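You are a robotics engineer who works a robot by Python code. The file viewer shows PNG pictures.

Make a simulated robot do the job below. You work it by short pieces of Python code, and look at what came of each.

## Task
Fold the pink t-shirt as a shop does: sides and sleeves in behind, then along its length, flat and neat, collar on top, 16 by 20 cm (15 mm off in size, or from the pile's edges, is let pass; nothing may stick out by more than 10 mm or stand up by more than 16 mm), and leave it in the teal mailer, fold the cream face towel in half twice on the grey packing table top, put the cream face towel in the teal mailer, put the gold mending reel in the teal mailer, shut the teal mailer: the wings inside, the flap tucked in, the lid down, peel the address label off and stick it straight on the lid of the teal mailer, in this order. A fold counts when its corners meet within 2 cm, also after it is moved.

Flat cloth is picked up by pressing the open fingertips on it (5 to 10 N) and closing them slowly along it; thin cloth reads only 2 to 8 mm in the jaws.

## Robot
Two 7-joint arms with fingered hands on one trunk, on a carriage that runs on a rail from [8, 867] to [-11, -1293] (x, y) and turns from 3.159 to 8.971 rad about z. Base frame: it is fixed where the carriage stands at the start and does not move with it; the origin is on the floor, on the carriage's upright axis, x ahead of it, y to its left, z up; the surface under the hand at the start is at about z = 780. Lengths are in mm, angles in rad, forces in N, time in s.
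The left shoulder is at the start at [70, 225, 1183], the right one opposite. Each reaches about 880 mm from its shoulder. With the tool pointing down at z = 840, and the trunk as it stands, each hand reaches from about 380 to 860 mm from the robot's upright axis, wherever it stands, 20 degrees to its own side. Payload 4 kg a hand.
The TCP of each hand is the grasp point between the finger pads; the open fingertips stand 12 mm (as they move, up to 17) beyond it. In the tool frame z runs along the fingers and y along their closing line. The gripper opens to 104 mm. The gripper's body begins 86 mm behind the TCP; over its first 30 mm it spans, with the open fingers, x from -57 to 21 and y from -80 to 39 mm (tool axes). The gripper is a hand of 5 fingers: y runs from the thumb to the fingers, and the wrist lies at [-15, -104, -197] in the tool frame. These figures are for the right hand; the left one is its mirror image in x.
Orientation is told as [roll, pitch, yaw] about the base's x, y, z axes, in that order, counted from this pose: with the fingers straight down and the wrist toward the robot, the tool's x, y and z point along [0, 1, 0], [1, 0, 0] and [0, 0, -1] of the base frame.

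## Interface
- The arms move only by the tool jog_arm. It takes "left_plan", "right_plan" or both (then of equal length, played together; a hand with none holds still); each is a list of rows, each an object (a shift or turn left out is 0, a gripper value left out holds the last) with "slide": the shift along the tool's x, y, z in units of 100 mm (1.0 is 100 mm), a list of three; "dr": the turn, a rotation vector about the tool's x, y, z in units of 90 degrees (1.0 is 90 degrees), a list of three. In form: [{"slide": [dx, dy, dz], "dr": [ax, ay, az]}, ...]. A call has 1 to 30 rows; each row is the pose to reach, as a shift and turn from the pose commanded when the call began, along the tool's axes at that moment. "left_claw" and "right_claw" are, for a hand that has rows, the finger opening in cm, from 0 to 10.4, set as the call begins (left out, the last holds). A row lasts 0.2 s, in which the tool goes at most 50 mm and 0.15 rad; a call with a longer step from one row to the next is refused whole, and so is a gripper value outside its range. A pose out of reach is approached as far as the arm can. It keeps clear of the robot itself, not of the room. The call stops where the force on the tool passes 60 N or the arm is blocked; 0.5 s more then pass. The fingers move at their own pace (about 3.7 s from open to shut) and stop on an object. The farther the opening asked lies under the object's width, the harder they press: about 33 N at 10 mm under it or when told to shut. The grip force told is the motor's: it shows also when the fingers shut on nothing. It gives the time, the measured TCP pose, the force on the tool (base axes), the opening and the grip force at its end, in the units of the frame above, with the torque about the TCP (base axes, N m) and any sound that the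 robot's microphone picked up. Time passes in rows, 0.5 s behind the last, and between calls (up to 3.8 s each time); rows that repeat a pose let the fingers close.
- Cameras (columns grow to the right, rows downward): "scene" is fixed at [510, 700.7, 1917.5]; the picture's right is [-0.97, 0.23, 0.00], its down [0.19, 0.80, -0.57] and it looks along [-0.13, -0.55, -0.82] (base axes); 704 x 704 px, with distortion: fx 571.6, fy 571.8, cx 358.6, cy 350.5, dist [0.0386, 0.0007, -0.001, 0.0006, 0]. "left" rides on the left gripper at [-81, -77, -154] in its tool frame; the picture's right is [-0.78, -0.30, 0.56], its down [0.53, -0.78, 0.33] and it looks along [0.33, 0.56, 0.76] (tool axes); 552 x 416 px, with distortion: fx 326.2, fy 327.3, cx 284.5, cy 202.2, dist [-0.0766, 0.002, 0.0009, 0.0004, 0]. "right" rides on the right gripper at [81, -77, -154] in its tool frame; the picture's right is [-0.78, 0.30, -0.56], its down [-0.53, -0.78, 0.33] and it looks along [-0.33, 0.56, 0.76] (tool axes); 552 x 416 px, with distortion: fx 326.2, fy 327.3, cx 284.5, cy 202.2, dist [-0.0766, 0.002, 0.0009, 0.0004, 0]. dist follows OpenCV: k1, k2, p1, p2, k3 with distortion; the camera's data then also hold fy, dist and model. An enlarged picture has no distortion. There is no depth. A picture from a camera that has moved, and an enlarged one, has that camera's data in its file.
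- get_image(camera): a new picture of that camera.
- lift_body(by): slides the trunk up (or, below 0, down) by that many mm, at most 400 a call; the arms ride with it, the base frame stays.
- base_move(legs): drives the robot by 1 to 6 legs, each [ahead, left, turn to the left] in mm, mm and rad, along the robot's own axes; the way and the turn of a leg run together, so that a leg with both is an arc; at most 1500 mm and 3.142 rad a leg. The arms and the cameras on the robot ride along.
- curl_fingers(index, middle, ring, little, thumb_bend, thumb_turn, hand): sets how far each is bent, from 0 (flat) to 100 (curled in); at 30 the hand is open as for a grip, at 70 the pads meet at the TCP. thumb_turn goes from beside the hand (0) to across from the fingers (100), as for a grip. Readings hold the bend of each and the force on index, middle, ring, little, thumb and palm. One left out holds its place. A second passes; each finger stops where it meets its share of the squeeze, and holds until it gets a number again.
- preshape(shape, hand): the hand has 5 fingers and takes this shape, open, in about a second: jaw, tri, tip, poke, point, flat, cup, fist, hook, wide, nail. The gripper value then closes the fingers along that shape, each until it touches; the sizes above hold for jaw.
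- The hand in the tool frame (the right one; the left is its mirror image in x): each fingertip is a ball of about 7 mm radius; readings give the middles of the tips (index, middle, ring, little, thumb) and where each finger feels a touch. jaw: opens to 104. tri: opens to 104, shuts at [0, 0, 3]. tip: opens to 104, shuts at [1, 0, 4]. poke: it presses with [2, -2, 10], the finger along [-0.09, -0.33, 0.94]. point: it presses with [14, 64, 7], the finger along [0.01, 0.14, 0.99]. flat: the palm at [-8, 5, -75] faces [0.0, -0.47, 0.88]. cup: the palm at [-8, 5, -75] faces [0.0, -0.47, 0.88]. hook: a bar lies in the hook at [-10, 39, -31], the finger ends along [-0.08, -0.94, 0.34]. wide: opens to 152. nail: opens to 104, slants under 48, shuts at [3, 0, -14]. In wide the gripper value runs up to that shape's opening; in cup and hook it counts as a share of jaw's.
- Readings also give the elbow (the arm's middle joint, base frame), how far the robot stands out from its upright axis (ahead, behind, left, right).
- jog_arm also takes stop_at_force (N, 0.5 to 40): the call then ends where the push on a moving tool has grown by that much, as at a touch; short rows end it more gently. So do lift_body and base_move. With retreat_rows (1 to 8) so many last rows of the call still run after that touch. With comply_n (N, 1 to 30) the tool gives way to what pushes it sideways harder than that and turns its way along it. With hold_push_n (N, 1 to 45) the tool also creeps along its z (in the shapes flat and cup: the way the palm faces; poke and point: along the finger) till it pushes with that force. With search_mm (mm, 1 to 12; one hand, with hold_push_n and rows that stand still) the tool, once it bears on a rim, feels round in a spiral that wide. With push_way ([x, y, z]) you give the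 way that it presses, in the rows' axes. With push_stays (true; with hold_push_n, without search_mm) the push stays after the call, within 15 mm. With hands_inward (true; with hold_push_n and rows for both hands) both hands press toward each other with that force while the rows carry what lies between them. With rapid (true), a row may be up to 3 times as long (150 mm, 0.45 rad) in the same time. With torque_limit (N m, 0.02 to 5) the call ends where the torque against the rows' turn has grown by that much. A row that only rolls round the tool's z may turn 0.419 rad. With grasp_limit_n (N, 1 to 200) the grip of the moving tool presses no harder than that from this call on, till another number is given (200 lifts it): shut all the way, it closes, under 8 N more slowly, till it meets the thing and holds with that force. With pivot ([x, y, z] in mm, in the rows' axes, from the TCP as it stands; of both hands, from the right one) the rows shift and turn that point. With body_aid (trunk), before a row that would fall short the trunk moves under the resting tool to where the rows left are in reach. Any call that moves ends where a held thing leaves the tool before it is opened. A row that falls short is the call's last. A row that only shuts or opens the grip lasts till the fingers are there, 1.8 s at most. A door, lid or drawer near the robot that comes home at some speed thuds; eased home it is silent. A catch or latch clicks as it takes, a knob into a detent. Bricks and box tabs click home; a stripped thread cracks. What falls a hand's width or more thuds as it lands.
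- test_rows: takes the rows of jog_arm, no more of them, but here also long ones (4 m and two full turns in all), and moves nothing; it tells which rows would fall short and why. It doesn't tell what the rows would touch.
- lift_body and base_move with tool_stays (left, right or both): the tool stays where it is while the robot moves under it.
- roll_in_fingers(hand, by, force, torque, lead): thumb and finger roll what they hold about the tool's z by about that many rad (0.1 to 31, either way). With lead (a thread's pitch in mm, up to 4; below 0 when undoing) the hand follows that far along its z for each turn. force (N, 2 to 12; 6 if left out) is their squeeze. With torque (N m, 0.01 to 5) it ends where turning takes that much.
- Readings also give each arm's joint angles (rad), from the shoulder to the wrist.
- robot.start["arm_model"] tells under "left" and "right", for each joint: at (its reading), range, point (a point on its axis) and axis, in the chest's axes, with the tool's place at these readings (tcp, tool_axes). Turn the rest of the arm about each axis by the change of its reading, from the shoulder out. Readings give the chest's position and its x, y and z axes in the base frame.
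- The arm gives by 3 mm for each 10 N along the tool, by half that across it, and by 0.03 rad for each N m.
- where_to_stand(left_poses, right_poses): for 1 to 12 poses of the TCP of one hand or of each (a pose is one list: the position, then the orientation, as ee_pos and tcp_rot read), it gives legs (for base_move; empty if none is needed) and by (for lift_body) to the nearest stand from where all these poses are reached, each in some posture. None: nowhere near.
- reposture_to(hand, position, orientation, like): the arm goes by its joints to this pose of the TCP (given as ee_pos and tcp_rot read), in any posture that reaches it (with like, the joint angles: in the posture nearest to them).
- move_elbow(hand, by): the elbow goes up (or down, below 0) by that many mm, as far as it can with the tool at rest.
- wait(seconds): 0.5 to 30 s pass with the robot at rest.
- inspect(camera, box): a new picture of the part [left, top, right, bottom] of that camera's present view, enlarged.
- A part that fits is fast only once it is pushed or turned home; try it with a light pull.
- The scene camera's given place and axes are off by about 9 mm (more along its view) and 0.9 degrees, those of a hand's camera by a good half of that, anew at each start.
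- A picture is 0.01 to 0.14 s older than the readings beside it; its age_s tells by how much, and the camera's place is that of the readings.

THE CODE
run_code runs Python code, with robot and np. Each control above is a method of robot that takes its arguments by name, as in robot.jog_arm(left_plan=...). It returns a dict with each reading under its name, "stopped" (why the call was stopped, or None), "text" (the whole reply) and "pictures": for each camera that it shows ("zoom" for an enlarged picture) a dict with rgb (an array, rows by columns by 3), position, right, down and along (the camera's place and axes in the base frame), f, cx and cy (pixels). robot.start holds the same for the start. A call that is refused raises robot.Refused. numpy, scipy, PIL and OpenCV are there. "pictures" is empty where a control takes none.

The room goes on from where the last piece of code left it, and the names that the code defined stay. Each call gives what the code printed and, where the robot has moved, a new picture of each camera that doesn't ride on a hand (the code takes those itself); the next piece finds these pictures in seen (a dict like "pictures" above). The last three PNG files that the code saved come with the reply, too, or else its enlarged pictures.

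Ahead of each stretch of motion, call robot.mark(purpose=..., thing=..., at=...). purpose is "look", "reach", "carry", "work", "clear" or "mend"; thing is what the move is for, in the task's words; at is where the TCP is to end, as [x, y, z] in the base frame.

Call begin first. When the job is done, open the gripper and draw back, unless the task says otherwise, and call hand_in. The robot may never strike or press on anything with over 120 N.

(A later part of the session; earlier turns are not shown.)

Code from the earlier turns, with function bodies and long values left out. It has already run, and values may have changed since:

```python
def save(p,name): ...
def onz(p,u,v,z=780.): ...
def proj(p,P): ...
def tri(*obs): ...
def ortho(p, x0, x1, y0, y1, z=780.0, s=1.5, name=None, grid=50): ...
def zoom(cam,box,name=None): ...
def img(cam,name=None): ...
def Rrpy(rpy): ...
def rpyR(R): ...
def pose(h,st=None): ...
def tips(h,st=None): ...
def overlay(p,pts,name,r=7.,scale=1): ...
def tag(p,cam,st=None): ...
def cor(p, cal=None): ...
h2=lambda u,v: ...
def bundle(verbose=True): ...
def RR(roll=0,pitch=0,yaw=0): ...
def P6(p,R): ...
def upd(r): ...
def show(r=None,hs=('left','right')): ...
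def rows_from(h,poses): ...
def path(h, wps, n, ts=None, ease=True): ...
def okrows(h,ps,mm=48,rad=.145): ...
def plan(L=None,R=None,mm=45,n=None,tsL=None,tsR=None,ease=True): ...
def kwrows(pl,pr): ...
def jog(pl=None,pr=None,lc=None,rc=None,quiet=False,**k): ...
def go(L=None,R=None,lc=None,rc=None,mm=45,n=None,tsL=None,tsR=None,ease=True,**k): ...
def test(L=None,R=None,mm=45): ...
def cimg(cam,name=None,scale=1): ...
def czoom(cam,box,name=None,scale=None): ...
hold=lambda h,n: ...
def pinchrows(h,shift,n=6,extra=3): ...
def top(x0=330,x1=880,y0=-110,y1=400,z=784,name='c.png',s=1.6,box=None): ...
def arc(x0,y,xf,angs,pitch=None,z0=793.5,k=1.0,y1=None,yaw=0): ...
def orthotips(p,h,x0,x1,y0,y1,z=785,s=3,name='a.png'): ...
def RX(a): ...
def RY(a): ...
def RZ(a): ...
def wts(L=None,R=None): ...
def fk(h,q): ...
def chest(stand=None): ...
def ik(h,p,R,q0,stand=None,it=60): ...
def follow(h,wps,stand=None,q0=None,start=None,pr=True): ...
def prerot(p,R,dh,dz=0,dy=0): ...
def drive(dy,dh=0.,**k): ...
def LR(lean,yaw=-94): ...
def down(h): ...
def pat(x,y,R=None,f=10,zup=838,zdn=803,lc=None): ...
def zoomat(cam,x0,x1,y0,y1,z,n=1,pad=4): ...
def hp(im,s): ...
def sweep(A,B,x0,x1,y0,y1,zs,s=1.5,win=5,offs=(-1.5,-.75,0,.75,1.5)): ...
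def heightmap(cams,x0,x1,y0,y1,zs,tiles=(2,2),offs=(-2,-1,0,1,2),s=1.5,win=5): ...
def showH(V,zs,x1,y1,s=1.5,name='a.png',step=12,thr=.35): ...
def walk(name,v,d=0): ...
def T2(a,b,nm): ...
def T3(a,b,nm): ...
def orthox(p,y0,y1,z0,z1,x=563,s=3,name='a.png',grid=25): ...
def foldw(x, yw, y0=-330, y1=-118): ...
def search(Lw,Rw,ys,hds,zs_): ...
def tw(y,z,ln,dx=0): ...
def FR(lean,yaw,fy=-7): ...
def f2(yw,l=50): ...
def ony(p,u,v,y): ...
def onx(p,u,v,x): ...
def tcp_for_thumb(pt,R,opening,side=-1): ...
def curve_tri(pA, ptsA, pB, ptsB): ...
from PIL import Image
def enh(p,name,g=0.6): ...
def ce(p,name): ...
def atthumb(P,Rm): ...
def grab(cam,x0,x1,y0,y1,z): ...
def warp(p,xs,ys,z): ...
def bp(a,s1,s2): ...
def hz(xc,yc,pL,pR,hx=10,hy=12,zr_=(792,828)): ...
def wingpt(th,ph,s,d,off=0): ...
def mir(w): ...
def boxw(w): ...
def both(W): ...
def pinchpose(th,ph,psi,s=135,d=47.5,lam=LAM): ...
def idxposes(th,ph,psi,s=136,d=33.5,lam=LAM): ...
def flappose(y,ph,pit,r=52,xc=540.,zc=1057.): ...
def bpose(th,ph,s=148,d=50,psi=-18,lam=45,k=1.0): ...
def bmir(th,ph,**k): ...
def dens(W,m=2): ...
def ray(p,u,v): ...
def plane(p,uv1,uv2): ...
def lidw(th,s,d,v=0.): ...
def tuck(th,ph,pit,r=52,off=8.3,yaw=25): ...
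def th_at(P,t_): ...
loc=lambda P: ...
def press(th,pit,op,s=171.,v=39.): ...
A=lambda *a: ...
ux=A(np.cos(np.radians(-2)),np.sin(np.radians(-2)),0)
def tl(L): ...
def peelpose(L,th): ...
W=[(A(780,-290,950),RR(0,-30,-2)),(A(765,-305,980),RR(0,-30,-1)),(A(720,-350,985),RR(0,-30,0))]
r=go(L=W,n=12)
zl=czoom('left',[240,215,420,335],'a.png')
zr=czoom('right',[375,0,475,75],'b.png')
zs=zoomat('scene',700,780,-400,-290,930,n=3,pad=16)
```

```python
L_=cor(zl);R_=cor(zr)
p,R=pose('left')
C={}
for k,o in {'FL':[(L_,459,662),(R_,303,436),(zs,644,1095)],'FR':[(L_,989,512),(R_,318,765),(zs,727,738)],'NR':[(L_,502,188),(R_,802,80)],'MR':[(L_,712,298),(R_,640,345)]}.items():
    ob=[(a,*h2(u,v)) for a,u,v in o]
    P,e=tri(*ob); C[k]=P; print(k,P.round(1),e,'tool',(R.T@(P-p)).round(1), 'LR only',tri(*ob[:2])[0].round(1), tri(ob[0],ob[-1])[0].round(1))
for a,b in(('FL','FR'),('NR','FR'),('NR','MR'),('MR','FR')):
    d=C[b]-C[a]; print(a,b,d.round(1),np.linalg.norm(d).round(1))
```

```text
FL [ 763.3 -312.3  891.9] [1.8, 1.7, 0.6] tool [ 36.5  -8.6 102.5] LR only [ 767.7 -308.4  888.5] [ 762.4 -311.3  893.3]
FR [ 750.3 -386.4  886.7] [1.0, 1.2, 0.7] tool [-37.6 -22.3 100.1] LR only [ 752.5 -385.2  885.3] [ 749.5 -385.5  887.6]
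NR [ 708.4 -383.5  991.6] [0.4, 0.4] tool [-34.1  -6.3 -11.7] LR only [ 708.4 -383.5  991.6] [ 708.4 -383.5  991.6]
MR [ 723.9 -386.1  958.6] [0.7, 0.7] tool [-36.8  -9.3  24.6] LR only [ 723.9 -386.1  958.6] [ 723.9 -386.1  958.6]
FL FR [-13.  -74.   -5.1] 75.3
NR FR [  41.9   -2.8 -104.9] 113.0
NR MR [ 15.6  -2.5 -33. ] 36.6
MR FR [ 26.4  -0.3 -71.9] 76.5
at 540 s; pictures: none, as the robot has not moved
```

```python
nrm=lambda v:v/np.linalg.norm(v)
eyt=nrm(A(74.1,13.7,2.4)); ext=A(-2.7,-3,36.3); ext=nrm(ext-eyt*(ext@eyt)); Ft=np.stack([ext,eyt,np.cross(ext,eyt)],1)
# middle of label's near edge in the tool frame
NCt=A(-34.1,-6.3,-11.7)+38*eyt; print('near-edge centre',NCt.round(1))
MY=2.4; mx=A(np.cos(np.radians(MY)),np.sin(np.radians(MY)),0); my=A(-mx[1],mx[0],0); ez=A(0,0,1)
def Rlab(phi):
    ex=mx*np.cos(np.radians(phi))-ez*np.sin(np.radians(phi))
    return np.stack([ex,my,np.cross(ex,my)],1)@Ft.T
Ht=NCt+38*ext   # first hinge, tool frame
FC=A(455.9,-547.3,0)+57*mx+A(0,0,860)
def laypose(phi,psi,dz=0):
    R=Rlab(phi); H=FC-76*(mx*np.cos(np.radians(psi))-ez*np.sin(np.radians(psi)))+ez*dz
    return (H-R@Ht,R)
for a in((52,60,15),(52,60,0),(50,40,0),(48,20,0),(45,0,0)):
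    q,Q=laypose(*a); print(a,q.round(1),Q[:,2].round(2),Q[:,1].round(2),'wrist',(q+Q@A(15,-104,-197)).round(0),'cam',(q+Q@A(-81,-77,-154)).round(0),'thumb',(q+Q@A(0,-7.5,3)).round(1))
W=[(A(600,-470,992),Rlab(60)),laypose(52,60,40),laypose(52,60,15)]
t=test(W+[laypose(52,60,0),laypose(50,40,0),laypose(48,20,0),laypose(45,0,0)],None,45)
```

```text
near-edge centre [  3.2   0.6 -10.5]
(52, 60, 15) [ 458.7 -550.2  962.9] [ 0.7  0.1 -0.7] [0.7 0.2 0.7] wrist [ 250. -569. 1039.] cam [ 317. -655. 1035.] thumb [ 455.3 -551.6  955.7]
(52, 60, 0) [ 458.7 -550.2  947.9] [ 0.7  0.1 -0.7] [0.7 0.2 0.7] wrist [ 250. -569. 1024.] cam [ 317. -655. 1020.] thumb [ 455.3 -551.6  940.7]
(50, 40, 0) [ 437.7 -551.   930.3] [ 0.7  0.1 -0.7] [0.7 0.2 0.7] wrist [ 226. -570.  999.] cam [ 293. -656.  997.] thumb [ 434.6 -552.4  923. ]
(48, 20, 0) [ 423.8 -551.6  906.9] [ 0.7  0.1 -0.7] [0.7 0.2 0.7] wrist [ 210. -571.  969.] cam [ 277. -656.  968.] thumb [ 420.9 -553.   899.4]
(45, 0, 0) [ 418.2 -551.9  879.9] [ 0.8  0.1 -0.7] [0.6 0.2 0.7] wrist [ 202. -571.  930.] cam [ 269. -657.  933.] thumb [ 415.7 -553.2  872.3]
18 every row is in reach
left fingertips at the last pose, as now bent (base frame): [[425.0, -561.0, 881.0], [423.0, -543.0, 882.0], [362.0, -533.0, 918.0], [355.0, -523.0, 919.0], [417.0, -553.0, 874.0]]
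at 540 s; pictures: scene
```

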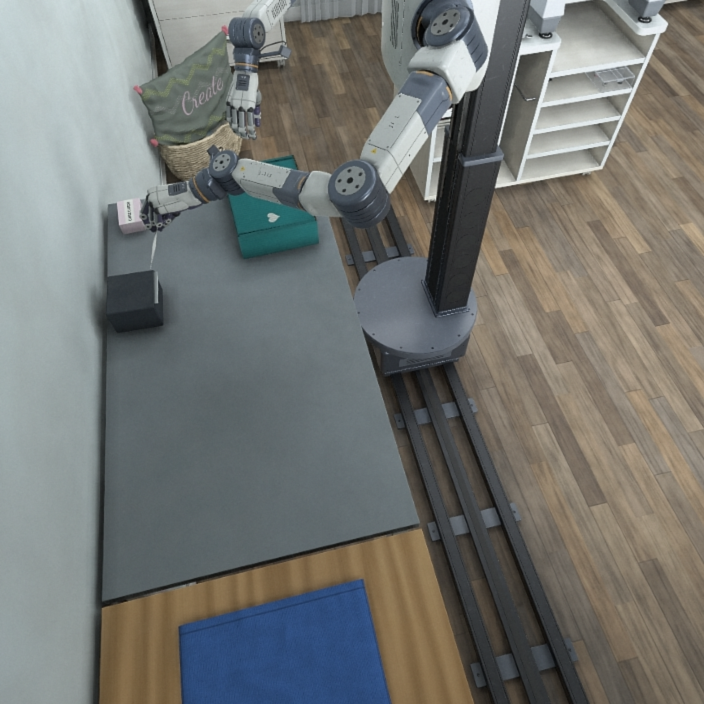

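```python
q=laypose(52,60,15)
robot.mark(purpose='carry',thing='address label',at=list(q[0]))
W=[(A(590,-470,990),Rlab(58)),(A(480,-543,982),Rlab(53)),q]
r=go(L=W,n=16)
zl=cimg('left','a.png',2)
zr=cimg('right','b.png',2)
zs=zoomat('scene',340,570,-690,-395,870,n=2,pad=5); Image.fromarray(zs['rgb']).resize((1408,1408),Image.BICUBIC).save('c.png')
```

```text
left [ 458.9 -551.7  964.1] [ -7.9 -41.1  16.7] F [0.0, 1.0, -0.9] open 0.0 grip 10.2 ff [6.2, 4.2, 0.1, 0.0, 10.3, 0.0] elbow [233.0, -251.0, 1024.0]
at 543 s; pictures: scene, a.png, b.png, c.png
```

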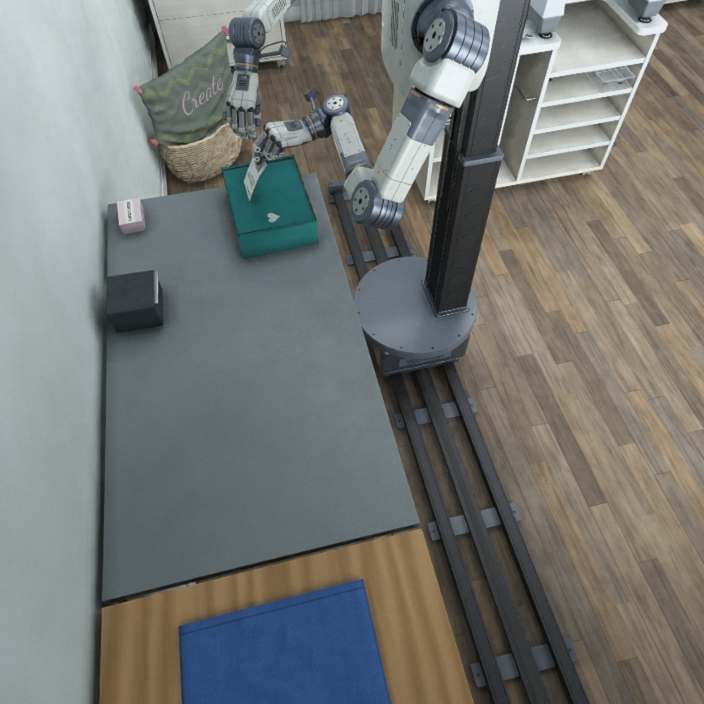

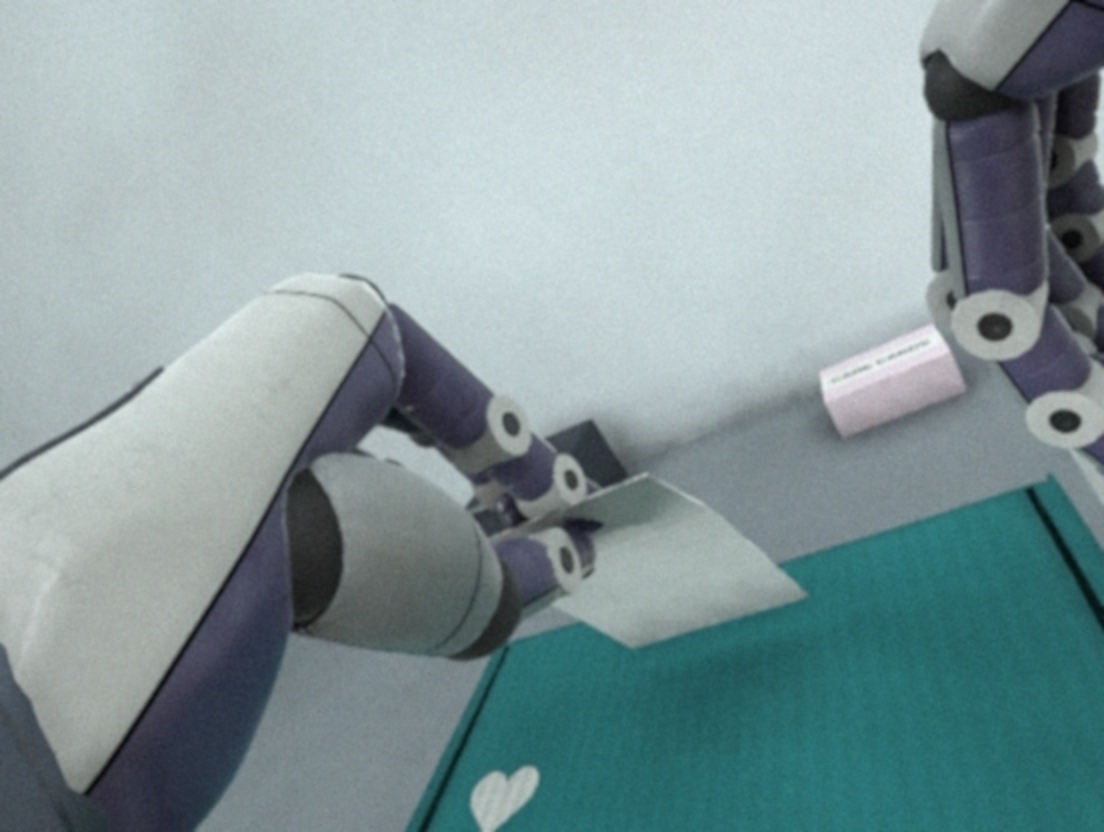

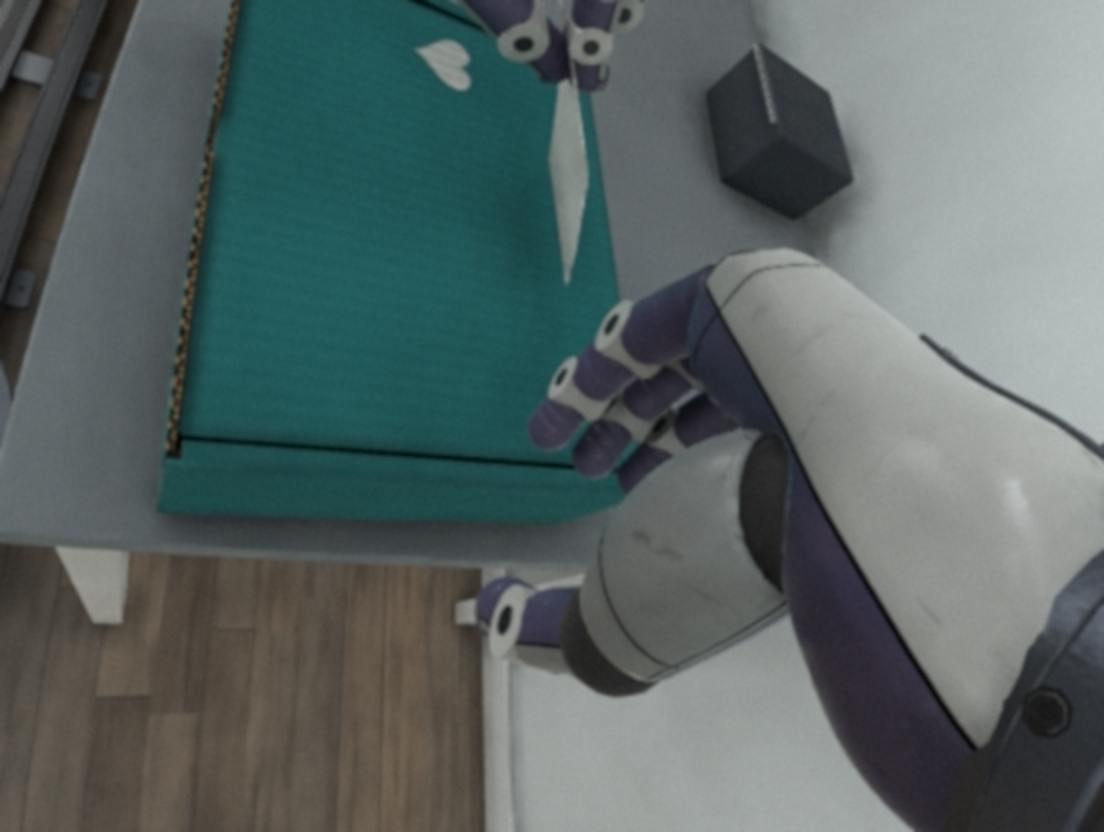

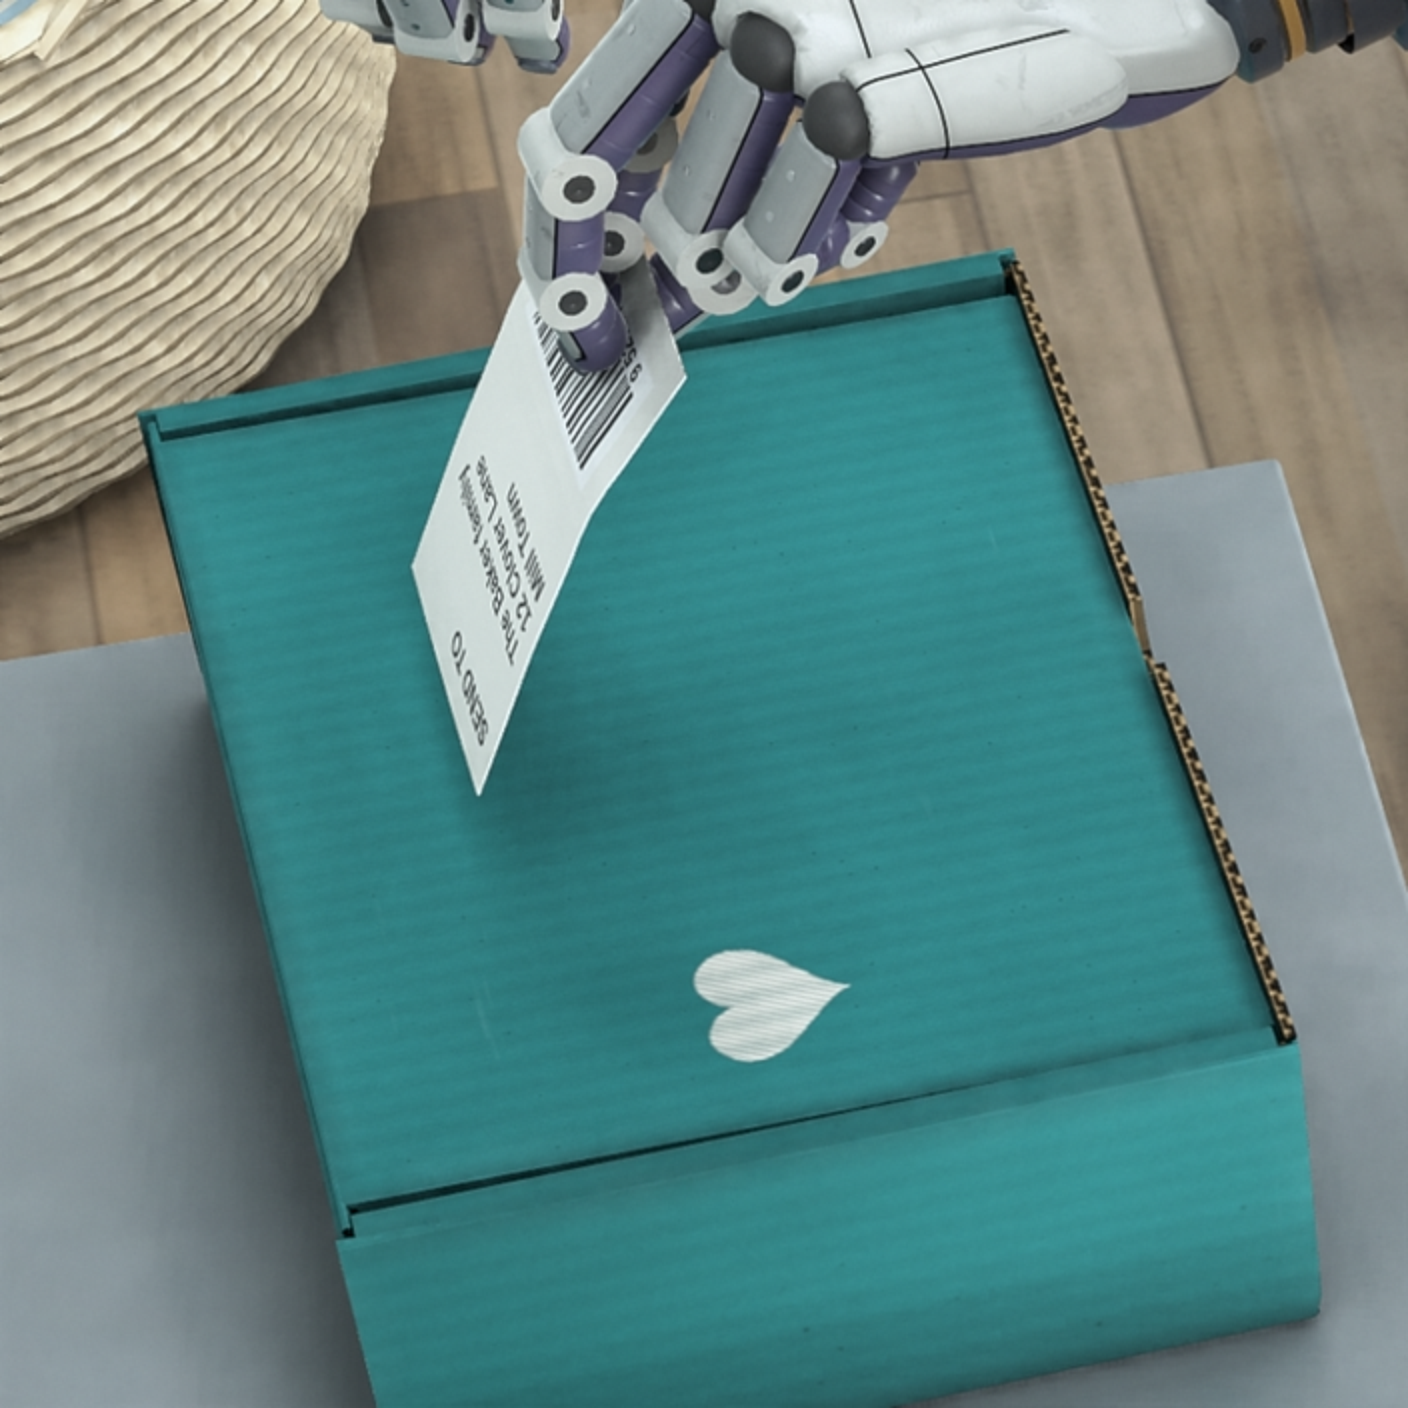

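```python
L_=cor(zl);R_=cor(zr)
C={}
for k,o in {'FL':[(L_,634,648),(R_,549,160),(zs,478.5,795)],'FR':[(L_,808,595),(R_,567,285),(zs,412,569)]}.items():
    ob=[(a,*h2(u,v)) for a,u,v in o]
    P,e=tri(*ob); C[k]=P; print(k,P.round(1),e,'L+R',tri(*ob[:2])[0].round(1),'L+S',tri(ob[0],ob[-1])[0].round(1),'R+S',tri(*ob[1:])[0].round(1))
d=C['FL']-C['FR']; print(d,np.linalg.norm(d),np.degrees(np.arctan2(-d[0],d[1])),(C['FL']+C['FR'])/2)
B={k:onz(zs,*h2(*uv),860.5) for k,uv in {'BR':(139,413),'FR':(1013,249),'FL':(1298,1043),'BL':(337,1241)}.items()}
for k in B: print(k,B[k].round(1))
for a,b in(('BR','BL'),('FR','FL')):
    d=B[b]-B[a]; print(np.degrees(np.arctan2(-d[0],d[1])),np.linalg.norm(d))
for a,b in(('FR','BR'),('FL','BL')):
    d=B[b]-B[a]; print(np.degrees(np.arctan2(d[1],d[0])),np.linalg.norm(d))
print(np.mean(list(B.values()),0))
```

```text
FL [ 506.1 -512.7  875.8] [0.4, 0.3, 0.3] L+R [ 506.1 -512.8  876. ] L+S [ 506.1 -512.4  876. ] R+S [ 506.  -512.8  875.6]
FR [ 510.6 -587.7  877.5] [0.5, 0.6, 0.6] L+R [ 511.7 -587.2  876.8] L+S [ 510.4 -587.3  877.8] R+S [ 510.5 -588.   877.1]
[-4.5 75.  -1.7] 75.17123312751164 3.467588291238844 [ 508.4 -550.2  876.7]
BR [ 564.1 -677.7  860.5]
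FR [ 358.8 -686.4  860.5]
FL [ 347.  -410.4  860.5]
BL [ 553.1 -401.9  860.5]
2.2855710765730097 276.00539499141905
2.4382684070557286 276.2252615598754
2.4352188152068073 205.48417794914627
2.373869998467034 206.21988106825506
[ 455.8 -544.1  860.5]
at 543 s; pictures: none, as the robot has not moved
```

```python
FC=A(455.8,-544.1,0)+57*mx+A(0,0,859.2)+A(0,2.0,0)
Rp=RR(0,0,92.4)
W=[laypose(52,63,5),laypose(51,57,0),laypose(50,45,0),laypose(48,28,0),laypose(46,12,0),laypose(45,0,1)]
for w in W: print(w[0].round(1))
WR=[(A(492,-660,915),Rp)]
t=test(W,WR+[(A(492,-543,885),Rp),(A(492,-543,868),Rp)],45)
if 'every row' in t['text']:
    robot.mark(purpose='carry',thing='address label',at=list(W[-1][0]))
    r=go(L=W,R=WR,rc=48,n=16)
    zl=cimg('left','a.png',2)
    zr=cimg('right','b.png',2)
    zs=zoomat('scene',340,570,-690,-395,870,n=2,pad=5); Image.fromarray(zs['rgb']).resize((1408,1408),Image.BICUBIC).save('c.png')
```

```text
[ 462.1 -544.8  954. ]
[ 454.8 -545.1  944.7]
[ 442.1 -545.6  934.4]
[ 428.  -546.2  915.7]
[ 420.1 -546.6  895.2]
[ 418.1 -546.7  880.1]
11 every row is in reach
left fingertips at the last pose, as now bent (base frame): [[425.0, -553.0, 879.0], [424.0, -535.0, 881.0], [362.0, -527.0, 917.0], [355.0, -516.0, 918.0], [416.0, -547.0, 873.0]]
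right fingertips at the last pose, as now bent (base frame): [[485.0, -517.0, 863.0], [502.0, -516.0, 863.0], [518.0, -514.0, 866.0], [533.0, -512.0, 879.0], [493.0, -571.0, 864.0]]
left [ 418.7 -546.   880. ] [ -9.8 -48.2  18.1] F [-0.4, 1.3, -1.3] open 0.0 grip 10.2 ff [6.0, 4.1, 0.0, 0.1, 10.3, 0.0] elbow [192.0, -254.0, 1003.0]
right [ 492.  -660.2  914.2] [ 0.2  0.4 92.4] F [-0.5, -0.2, 0.2] open 46.8 grip 0.1 ff [0.0, 0.0, 0.0, 0.0, 0.1, 0.0] elbow [280.0, -980.0, 1147.0]
at 547 s; pictures: scene, a.png, b.png, c.png
```

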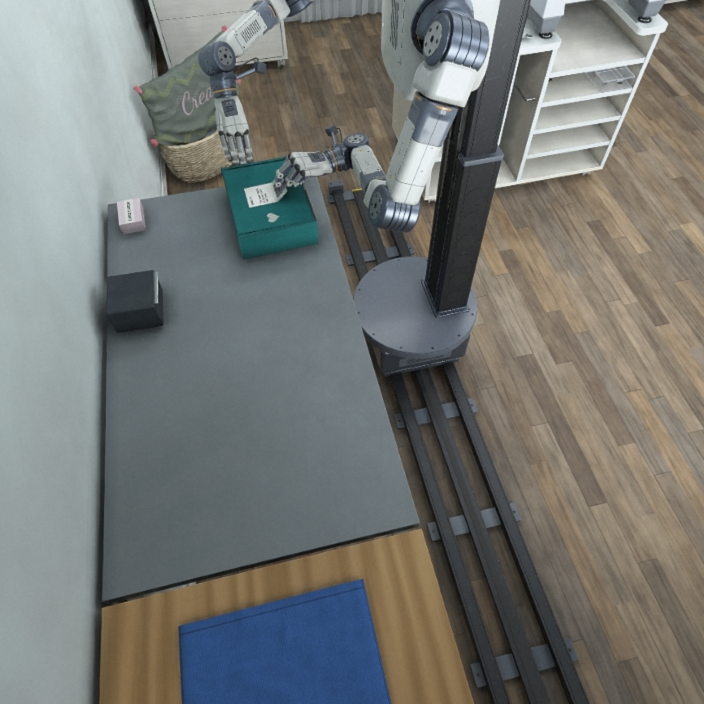

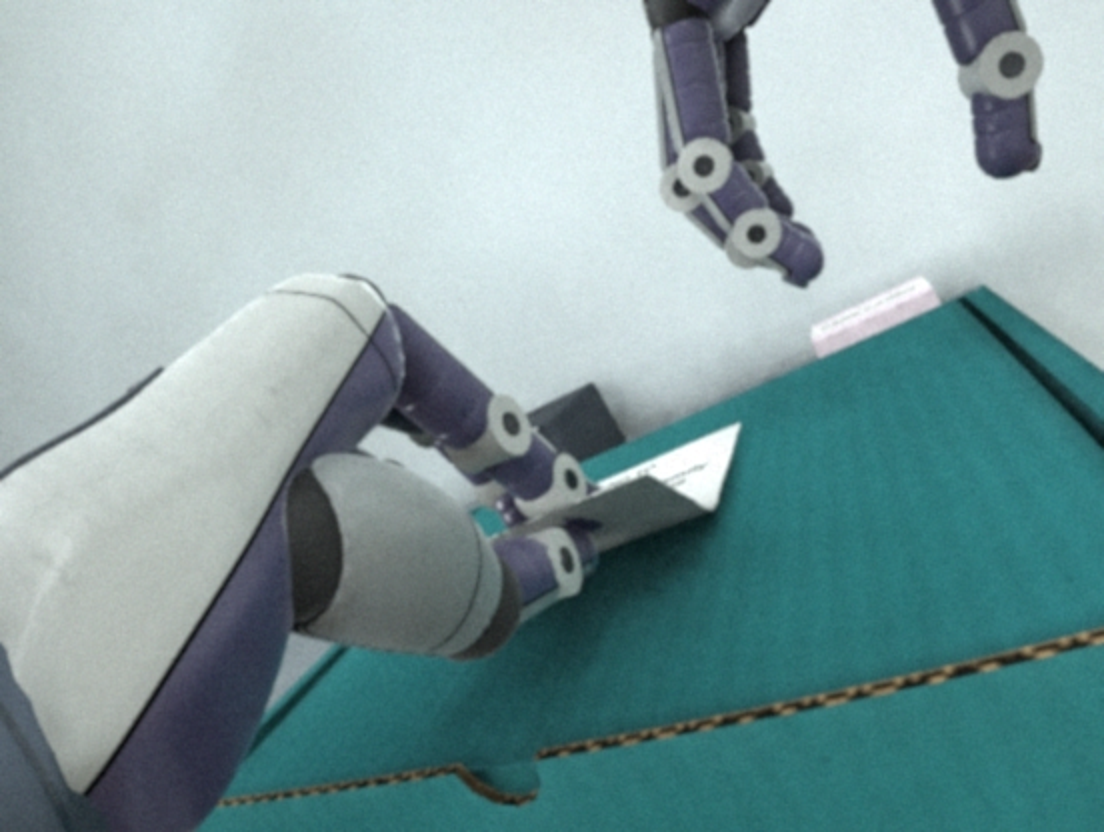

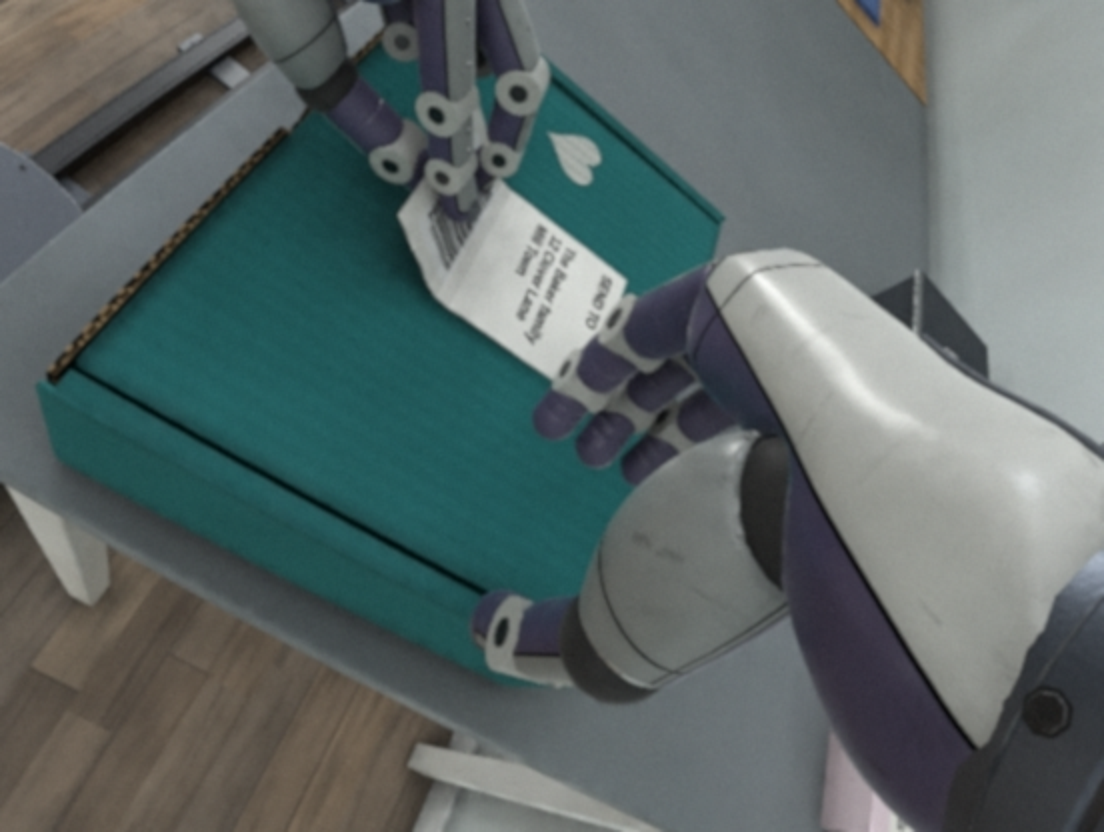

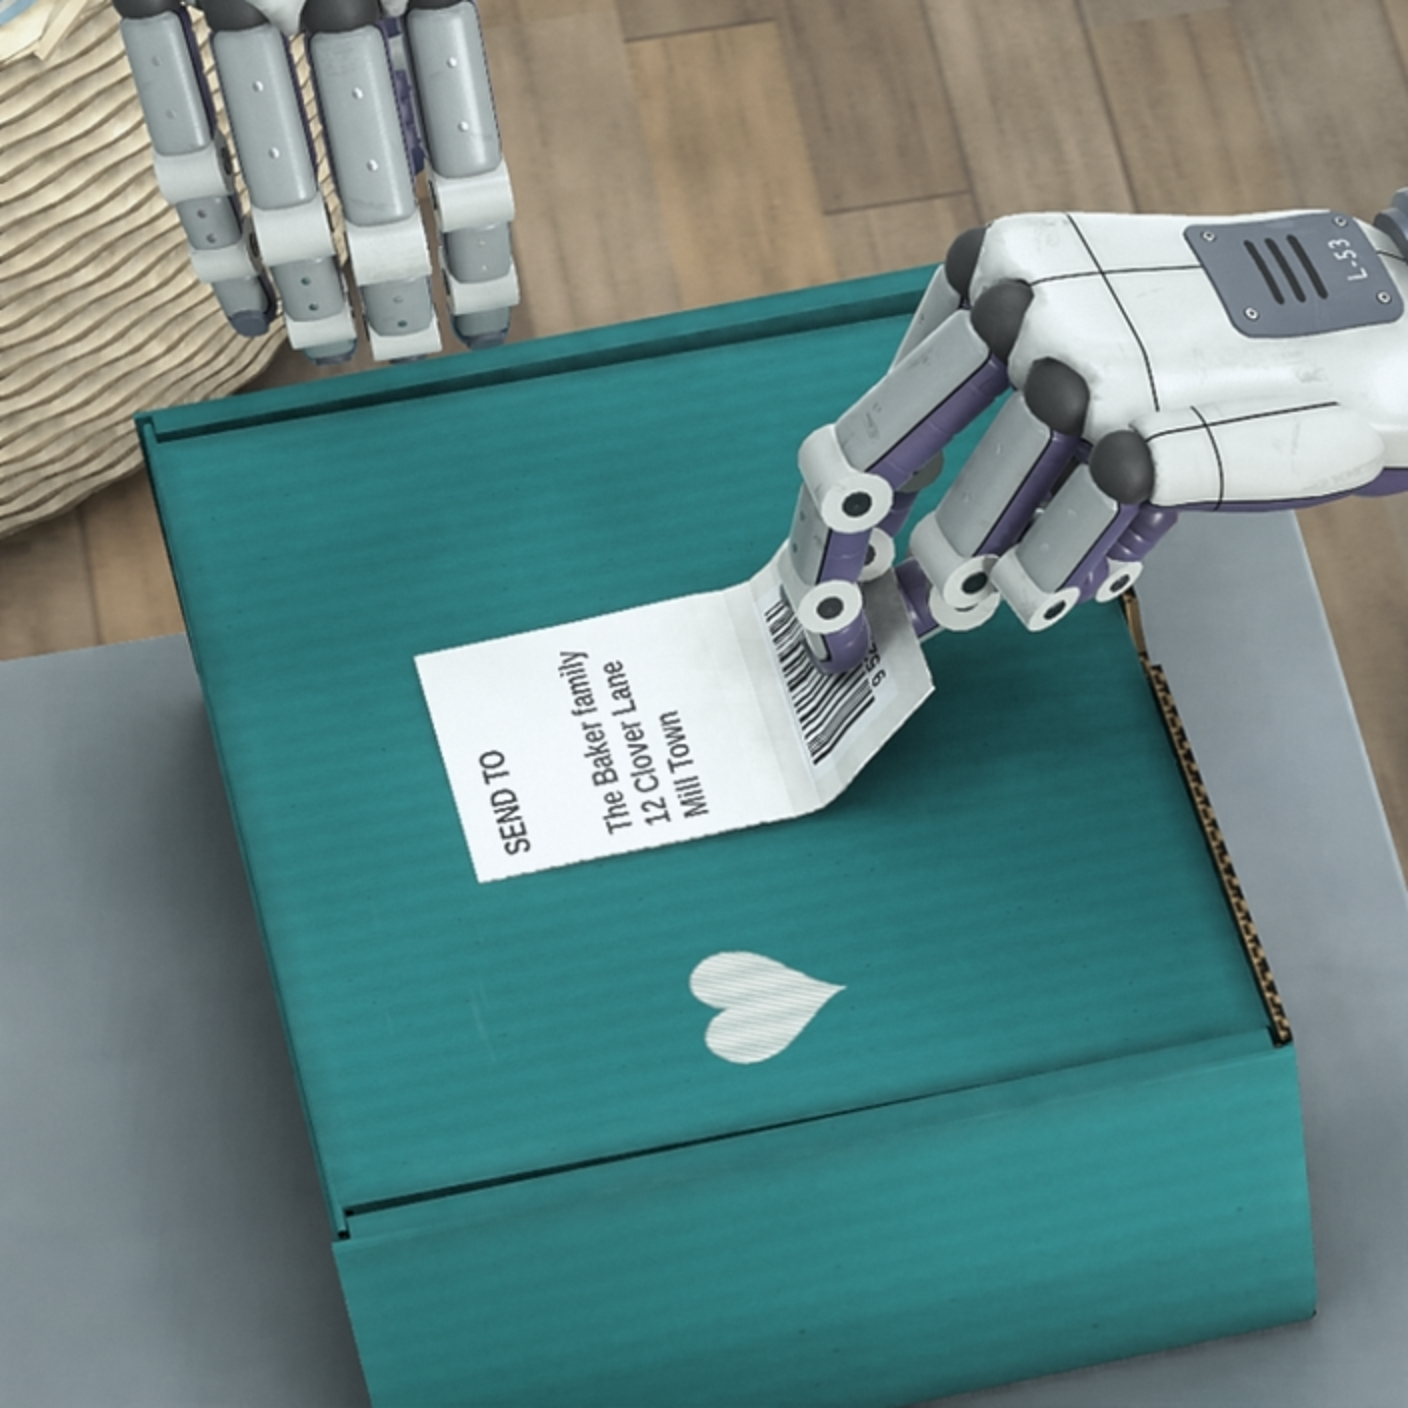

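```python
ortho(zs,330,580,-700,-380,z=859.5,s=4,name='a.png',grid=0)
Q={k:onz(zs,*h2(*uv),859.8) for k,uv in {'FL':(479,883),'FR':(414,657),'ML':(795,816),'MR':(722,590)}.items()}
for k in Q: print(k,Q[k].round(1))
d=Q['FL']-Q['FR']; print('far edge',np.degrees(np.arctan2(-d[0],d[1])),np.linalg.norm(d))
for a,b in(('ML','FL'),('MR','FR')):
    d=Q[b]-Q[a]; print(np.degrees(np.arctan2(d[1],d[0])))
zr=czoom('right',[180,70,330,200],'b.png')
```

```text
FL [ 509.6 -503.2  859.8]
FR [ 513.7 -579.7  859.8]
ML [ 439.6 -507.5  859.8]
MR [ 443.5 -585.1  859.8]
far edge 3.078595954255174 76.54218655564743
3.4498320874187707
4.377399728855431
at 547 s; pictures: a.png, b.png
```

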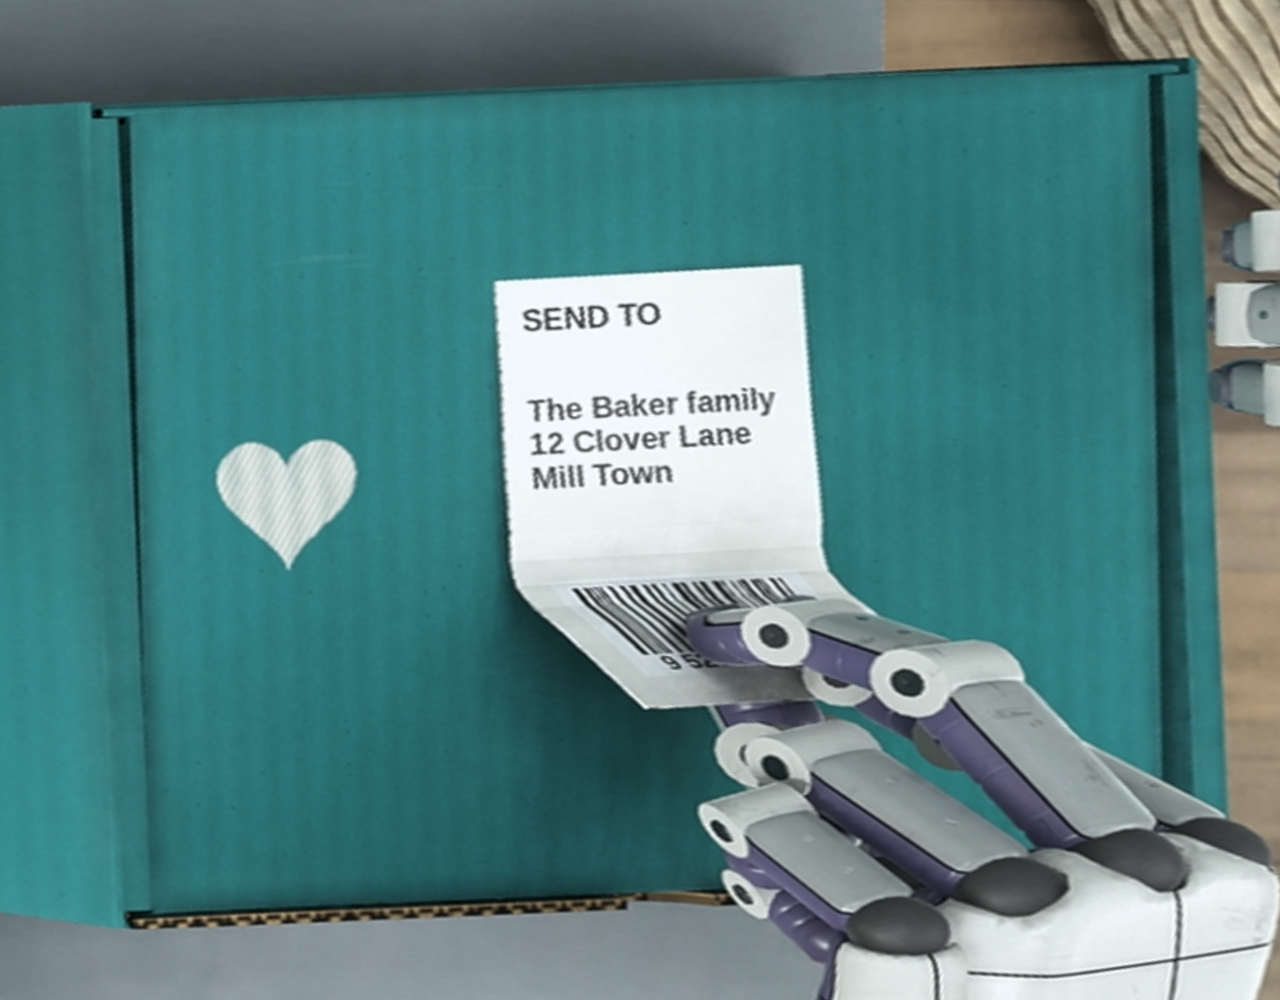

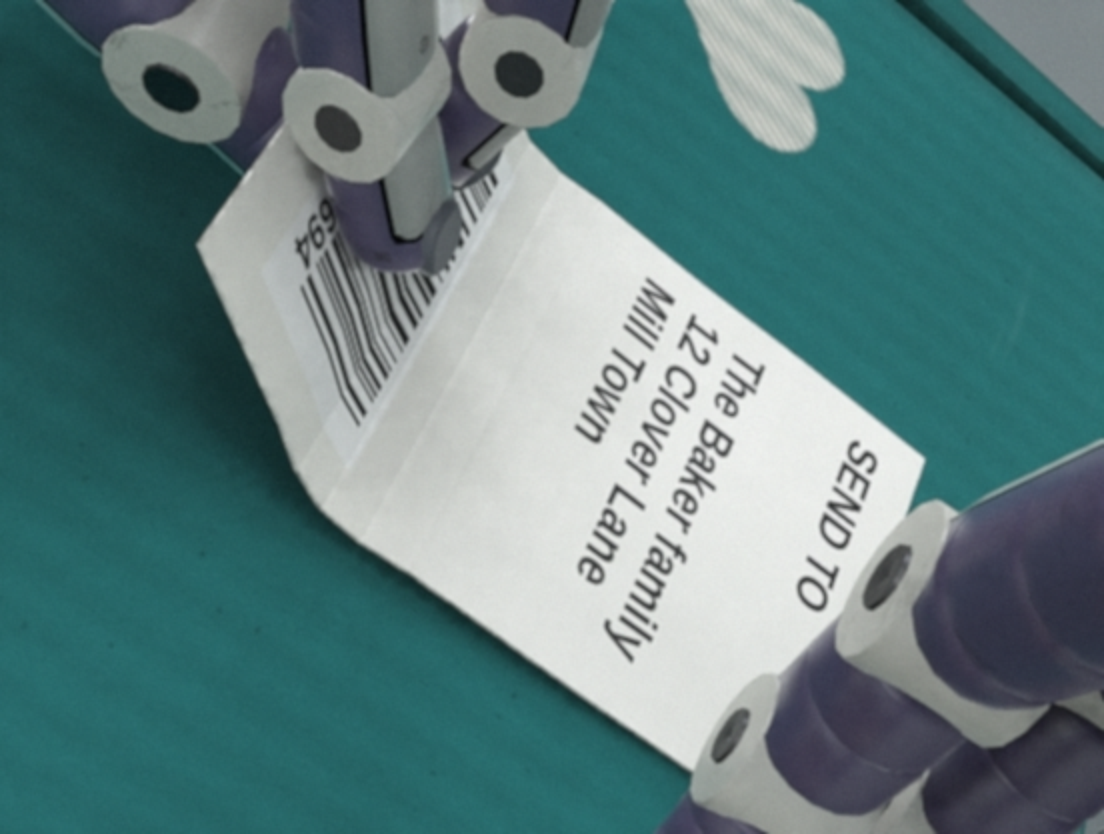

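```python
robot.mark(purpose='work',thing='address label',at=[490,-542.5,869])
r=go(R=[(A(491,-565,903),Rp),(A(490,-542.5,890),Rp),(A(490,-542.5,879),Rp)],n=7)
r=jog(None,[(A(490,-542.5,z),Rp) for z in np.arange(877,860,-2.)],stop_at_force=6)
print(r['stopped'], tips('right').round(1))
zl=cimg('left','a.png',2)
zr=cimg('right','b.png',2)
zs=zoomat('scene',340,570,-690,-395,870,n=2,pad=5); Image.fromarray(zs['rgb']).resize((1056,1056),Image.BICUBIC).save('c.png')
```

```text
right [ 490.3 -542.1  879.4] [ 0.1  0.  92.3] F [-0.7, -0.2, 0.3] open 46.8 grip 0.0 ff [0.0, 0.1, 0.0, 0.1, 0.1, 0.1] elbow [315.0, -897.0, 1118.0]
STOPPED: stopped in row 7 (right hand): the force on the tool changed by as much as was asked; the commanded pose now lies on the row's line, as far along as the tool got
right [ 490.1 -542.5  872.6] [ 0.   0.  92.3] F [-0.6, -0.6, 1.8] open 47.5 grip 0.1 ff [0.0, 1.5, 0.0, 0.0, 0.0, 0.1] elbow [314.0, -896.0, 1115.0]
stopped in row 7 (right hand): the force on the tool changed by as much as was asked; the commanded pose now lies on the row's line, as far along as the tool got [[ 482.7 -512.   869.3]
 [ 499.6 -511.3  868.9]
 [ 516.  -509.6  872.3]
 [ 530.8 -506.4  884.4]
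 [ 490.8 -574.7  868.9]]
at 551 s; pictures: scene, a.png, b.png, c.png
```

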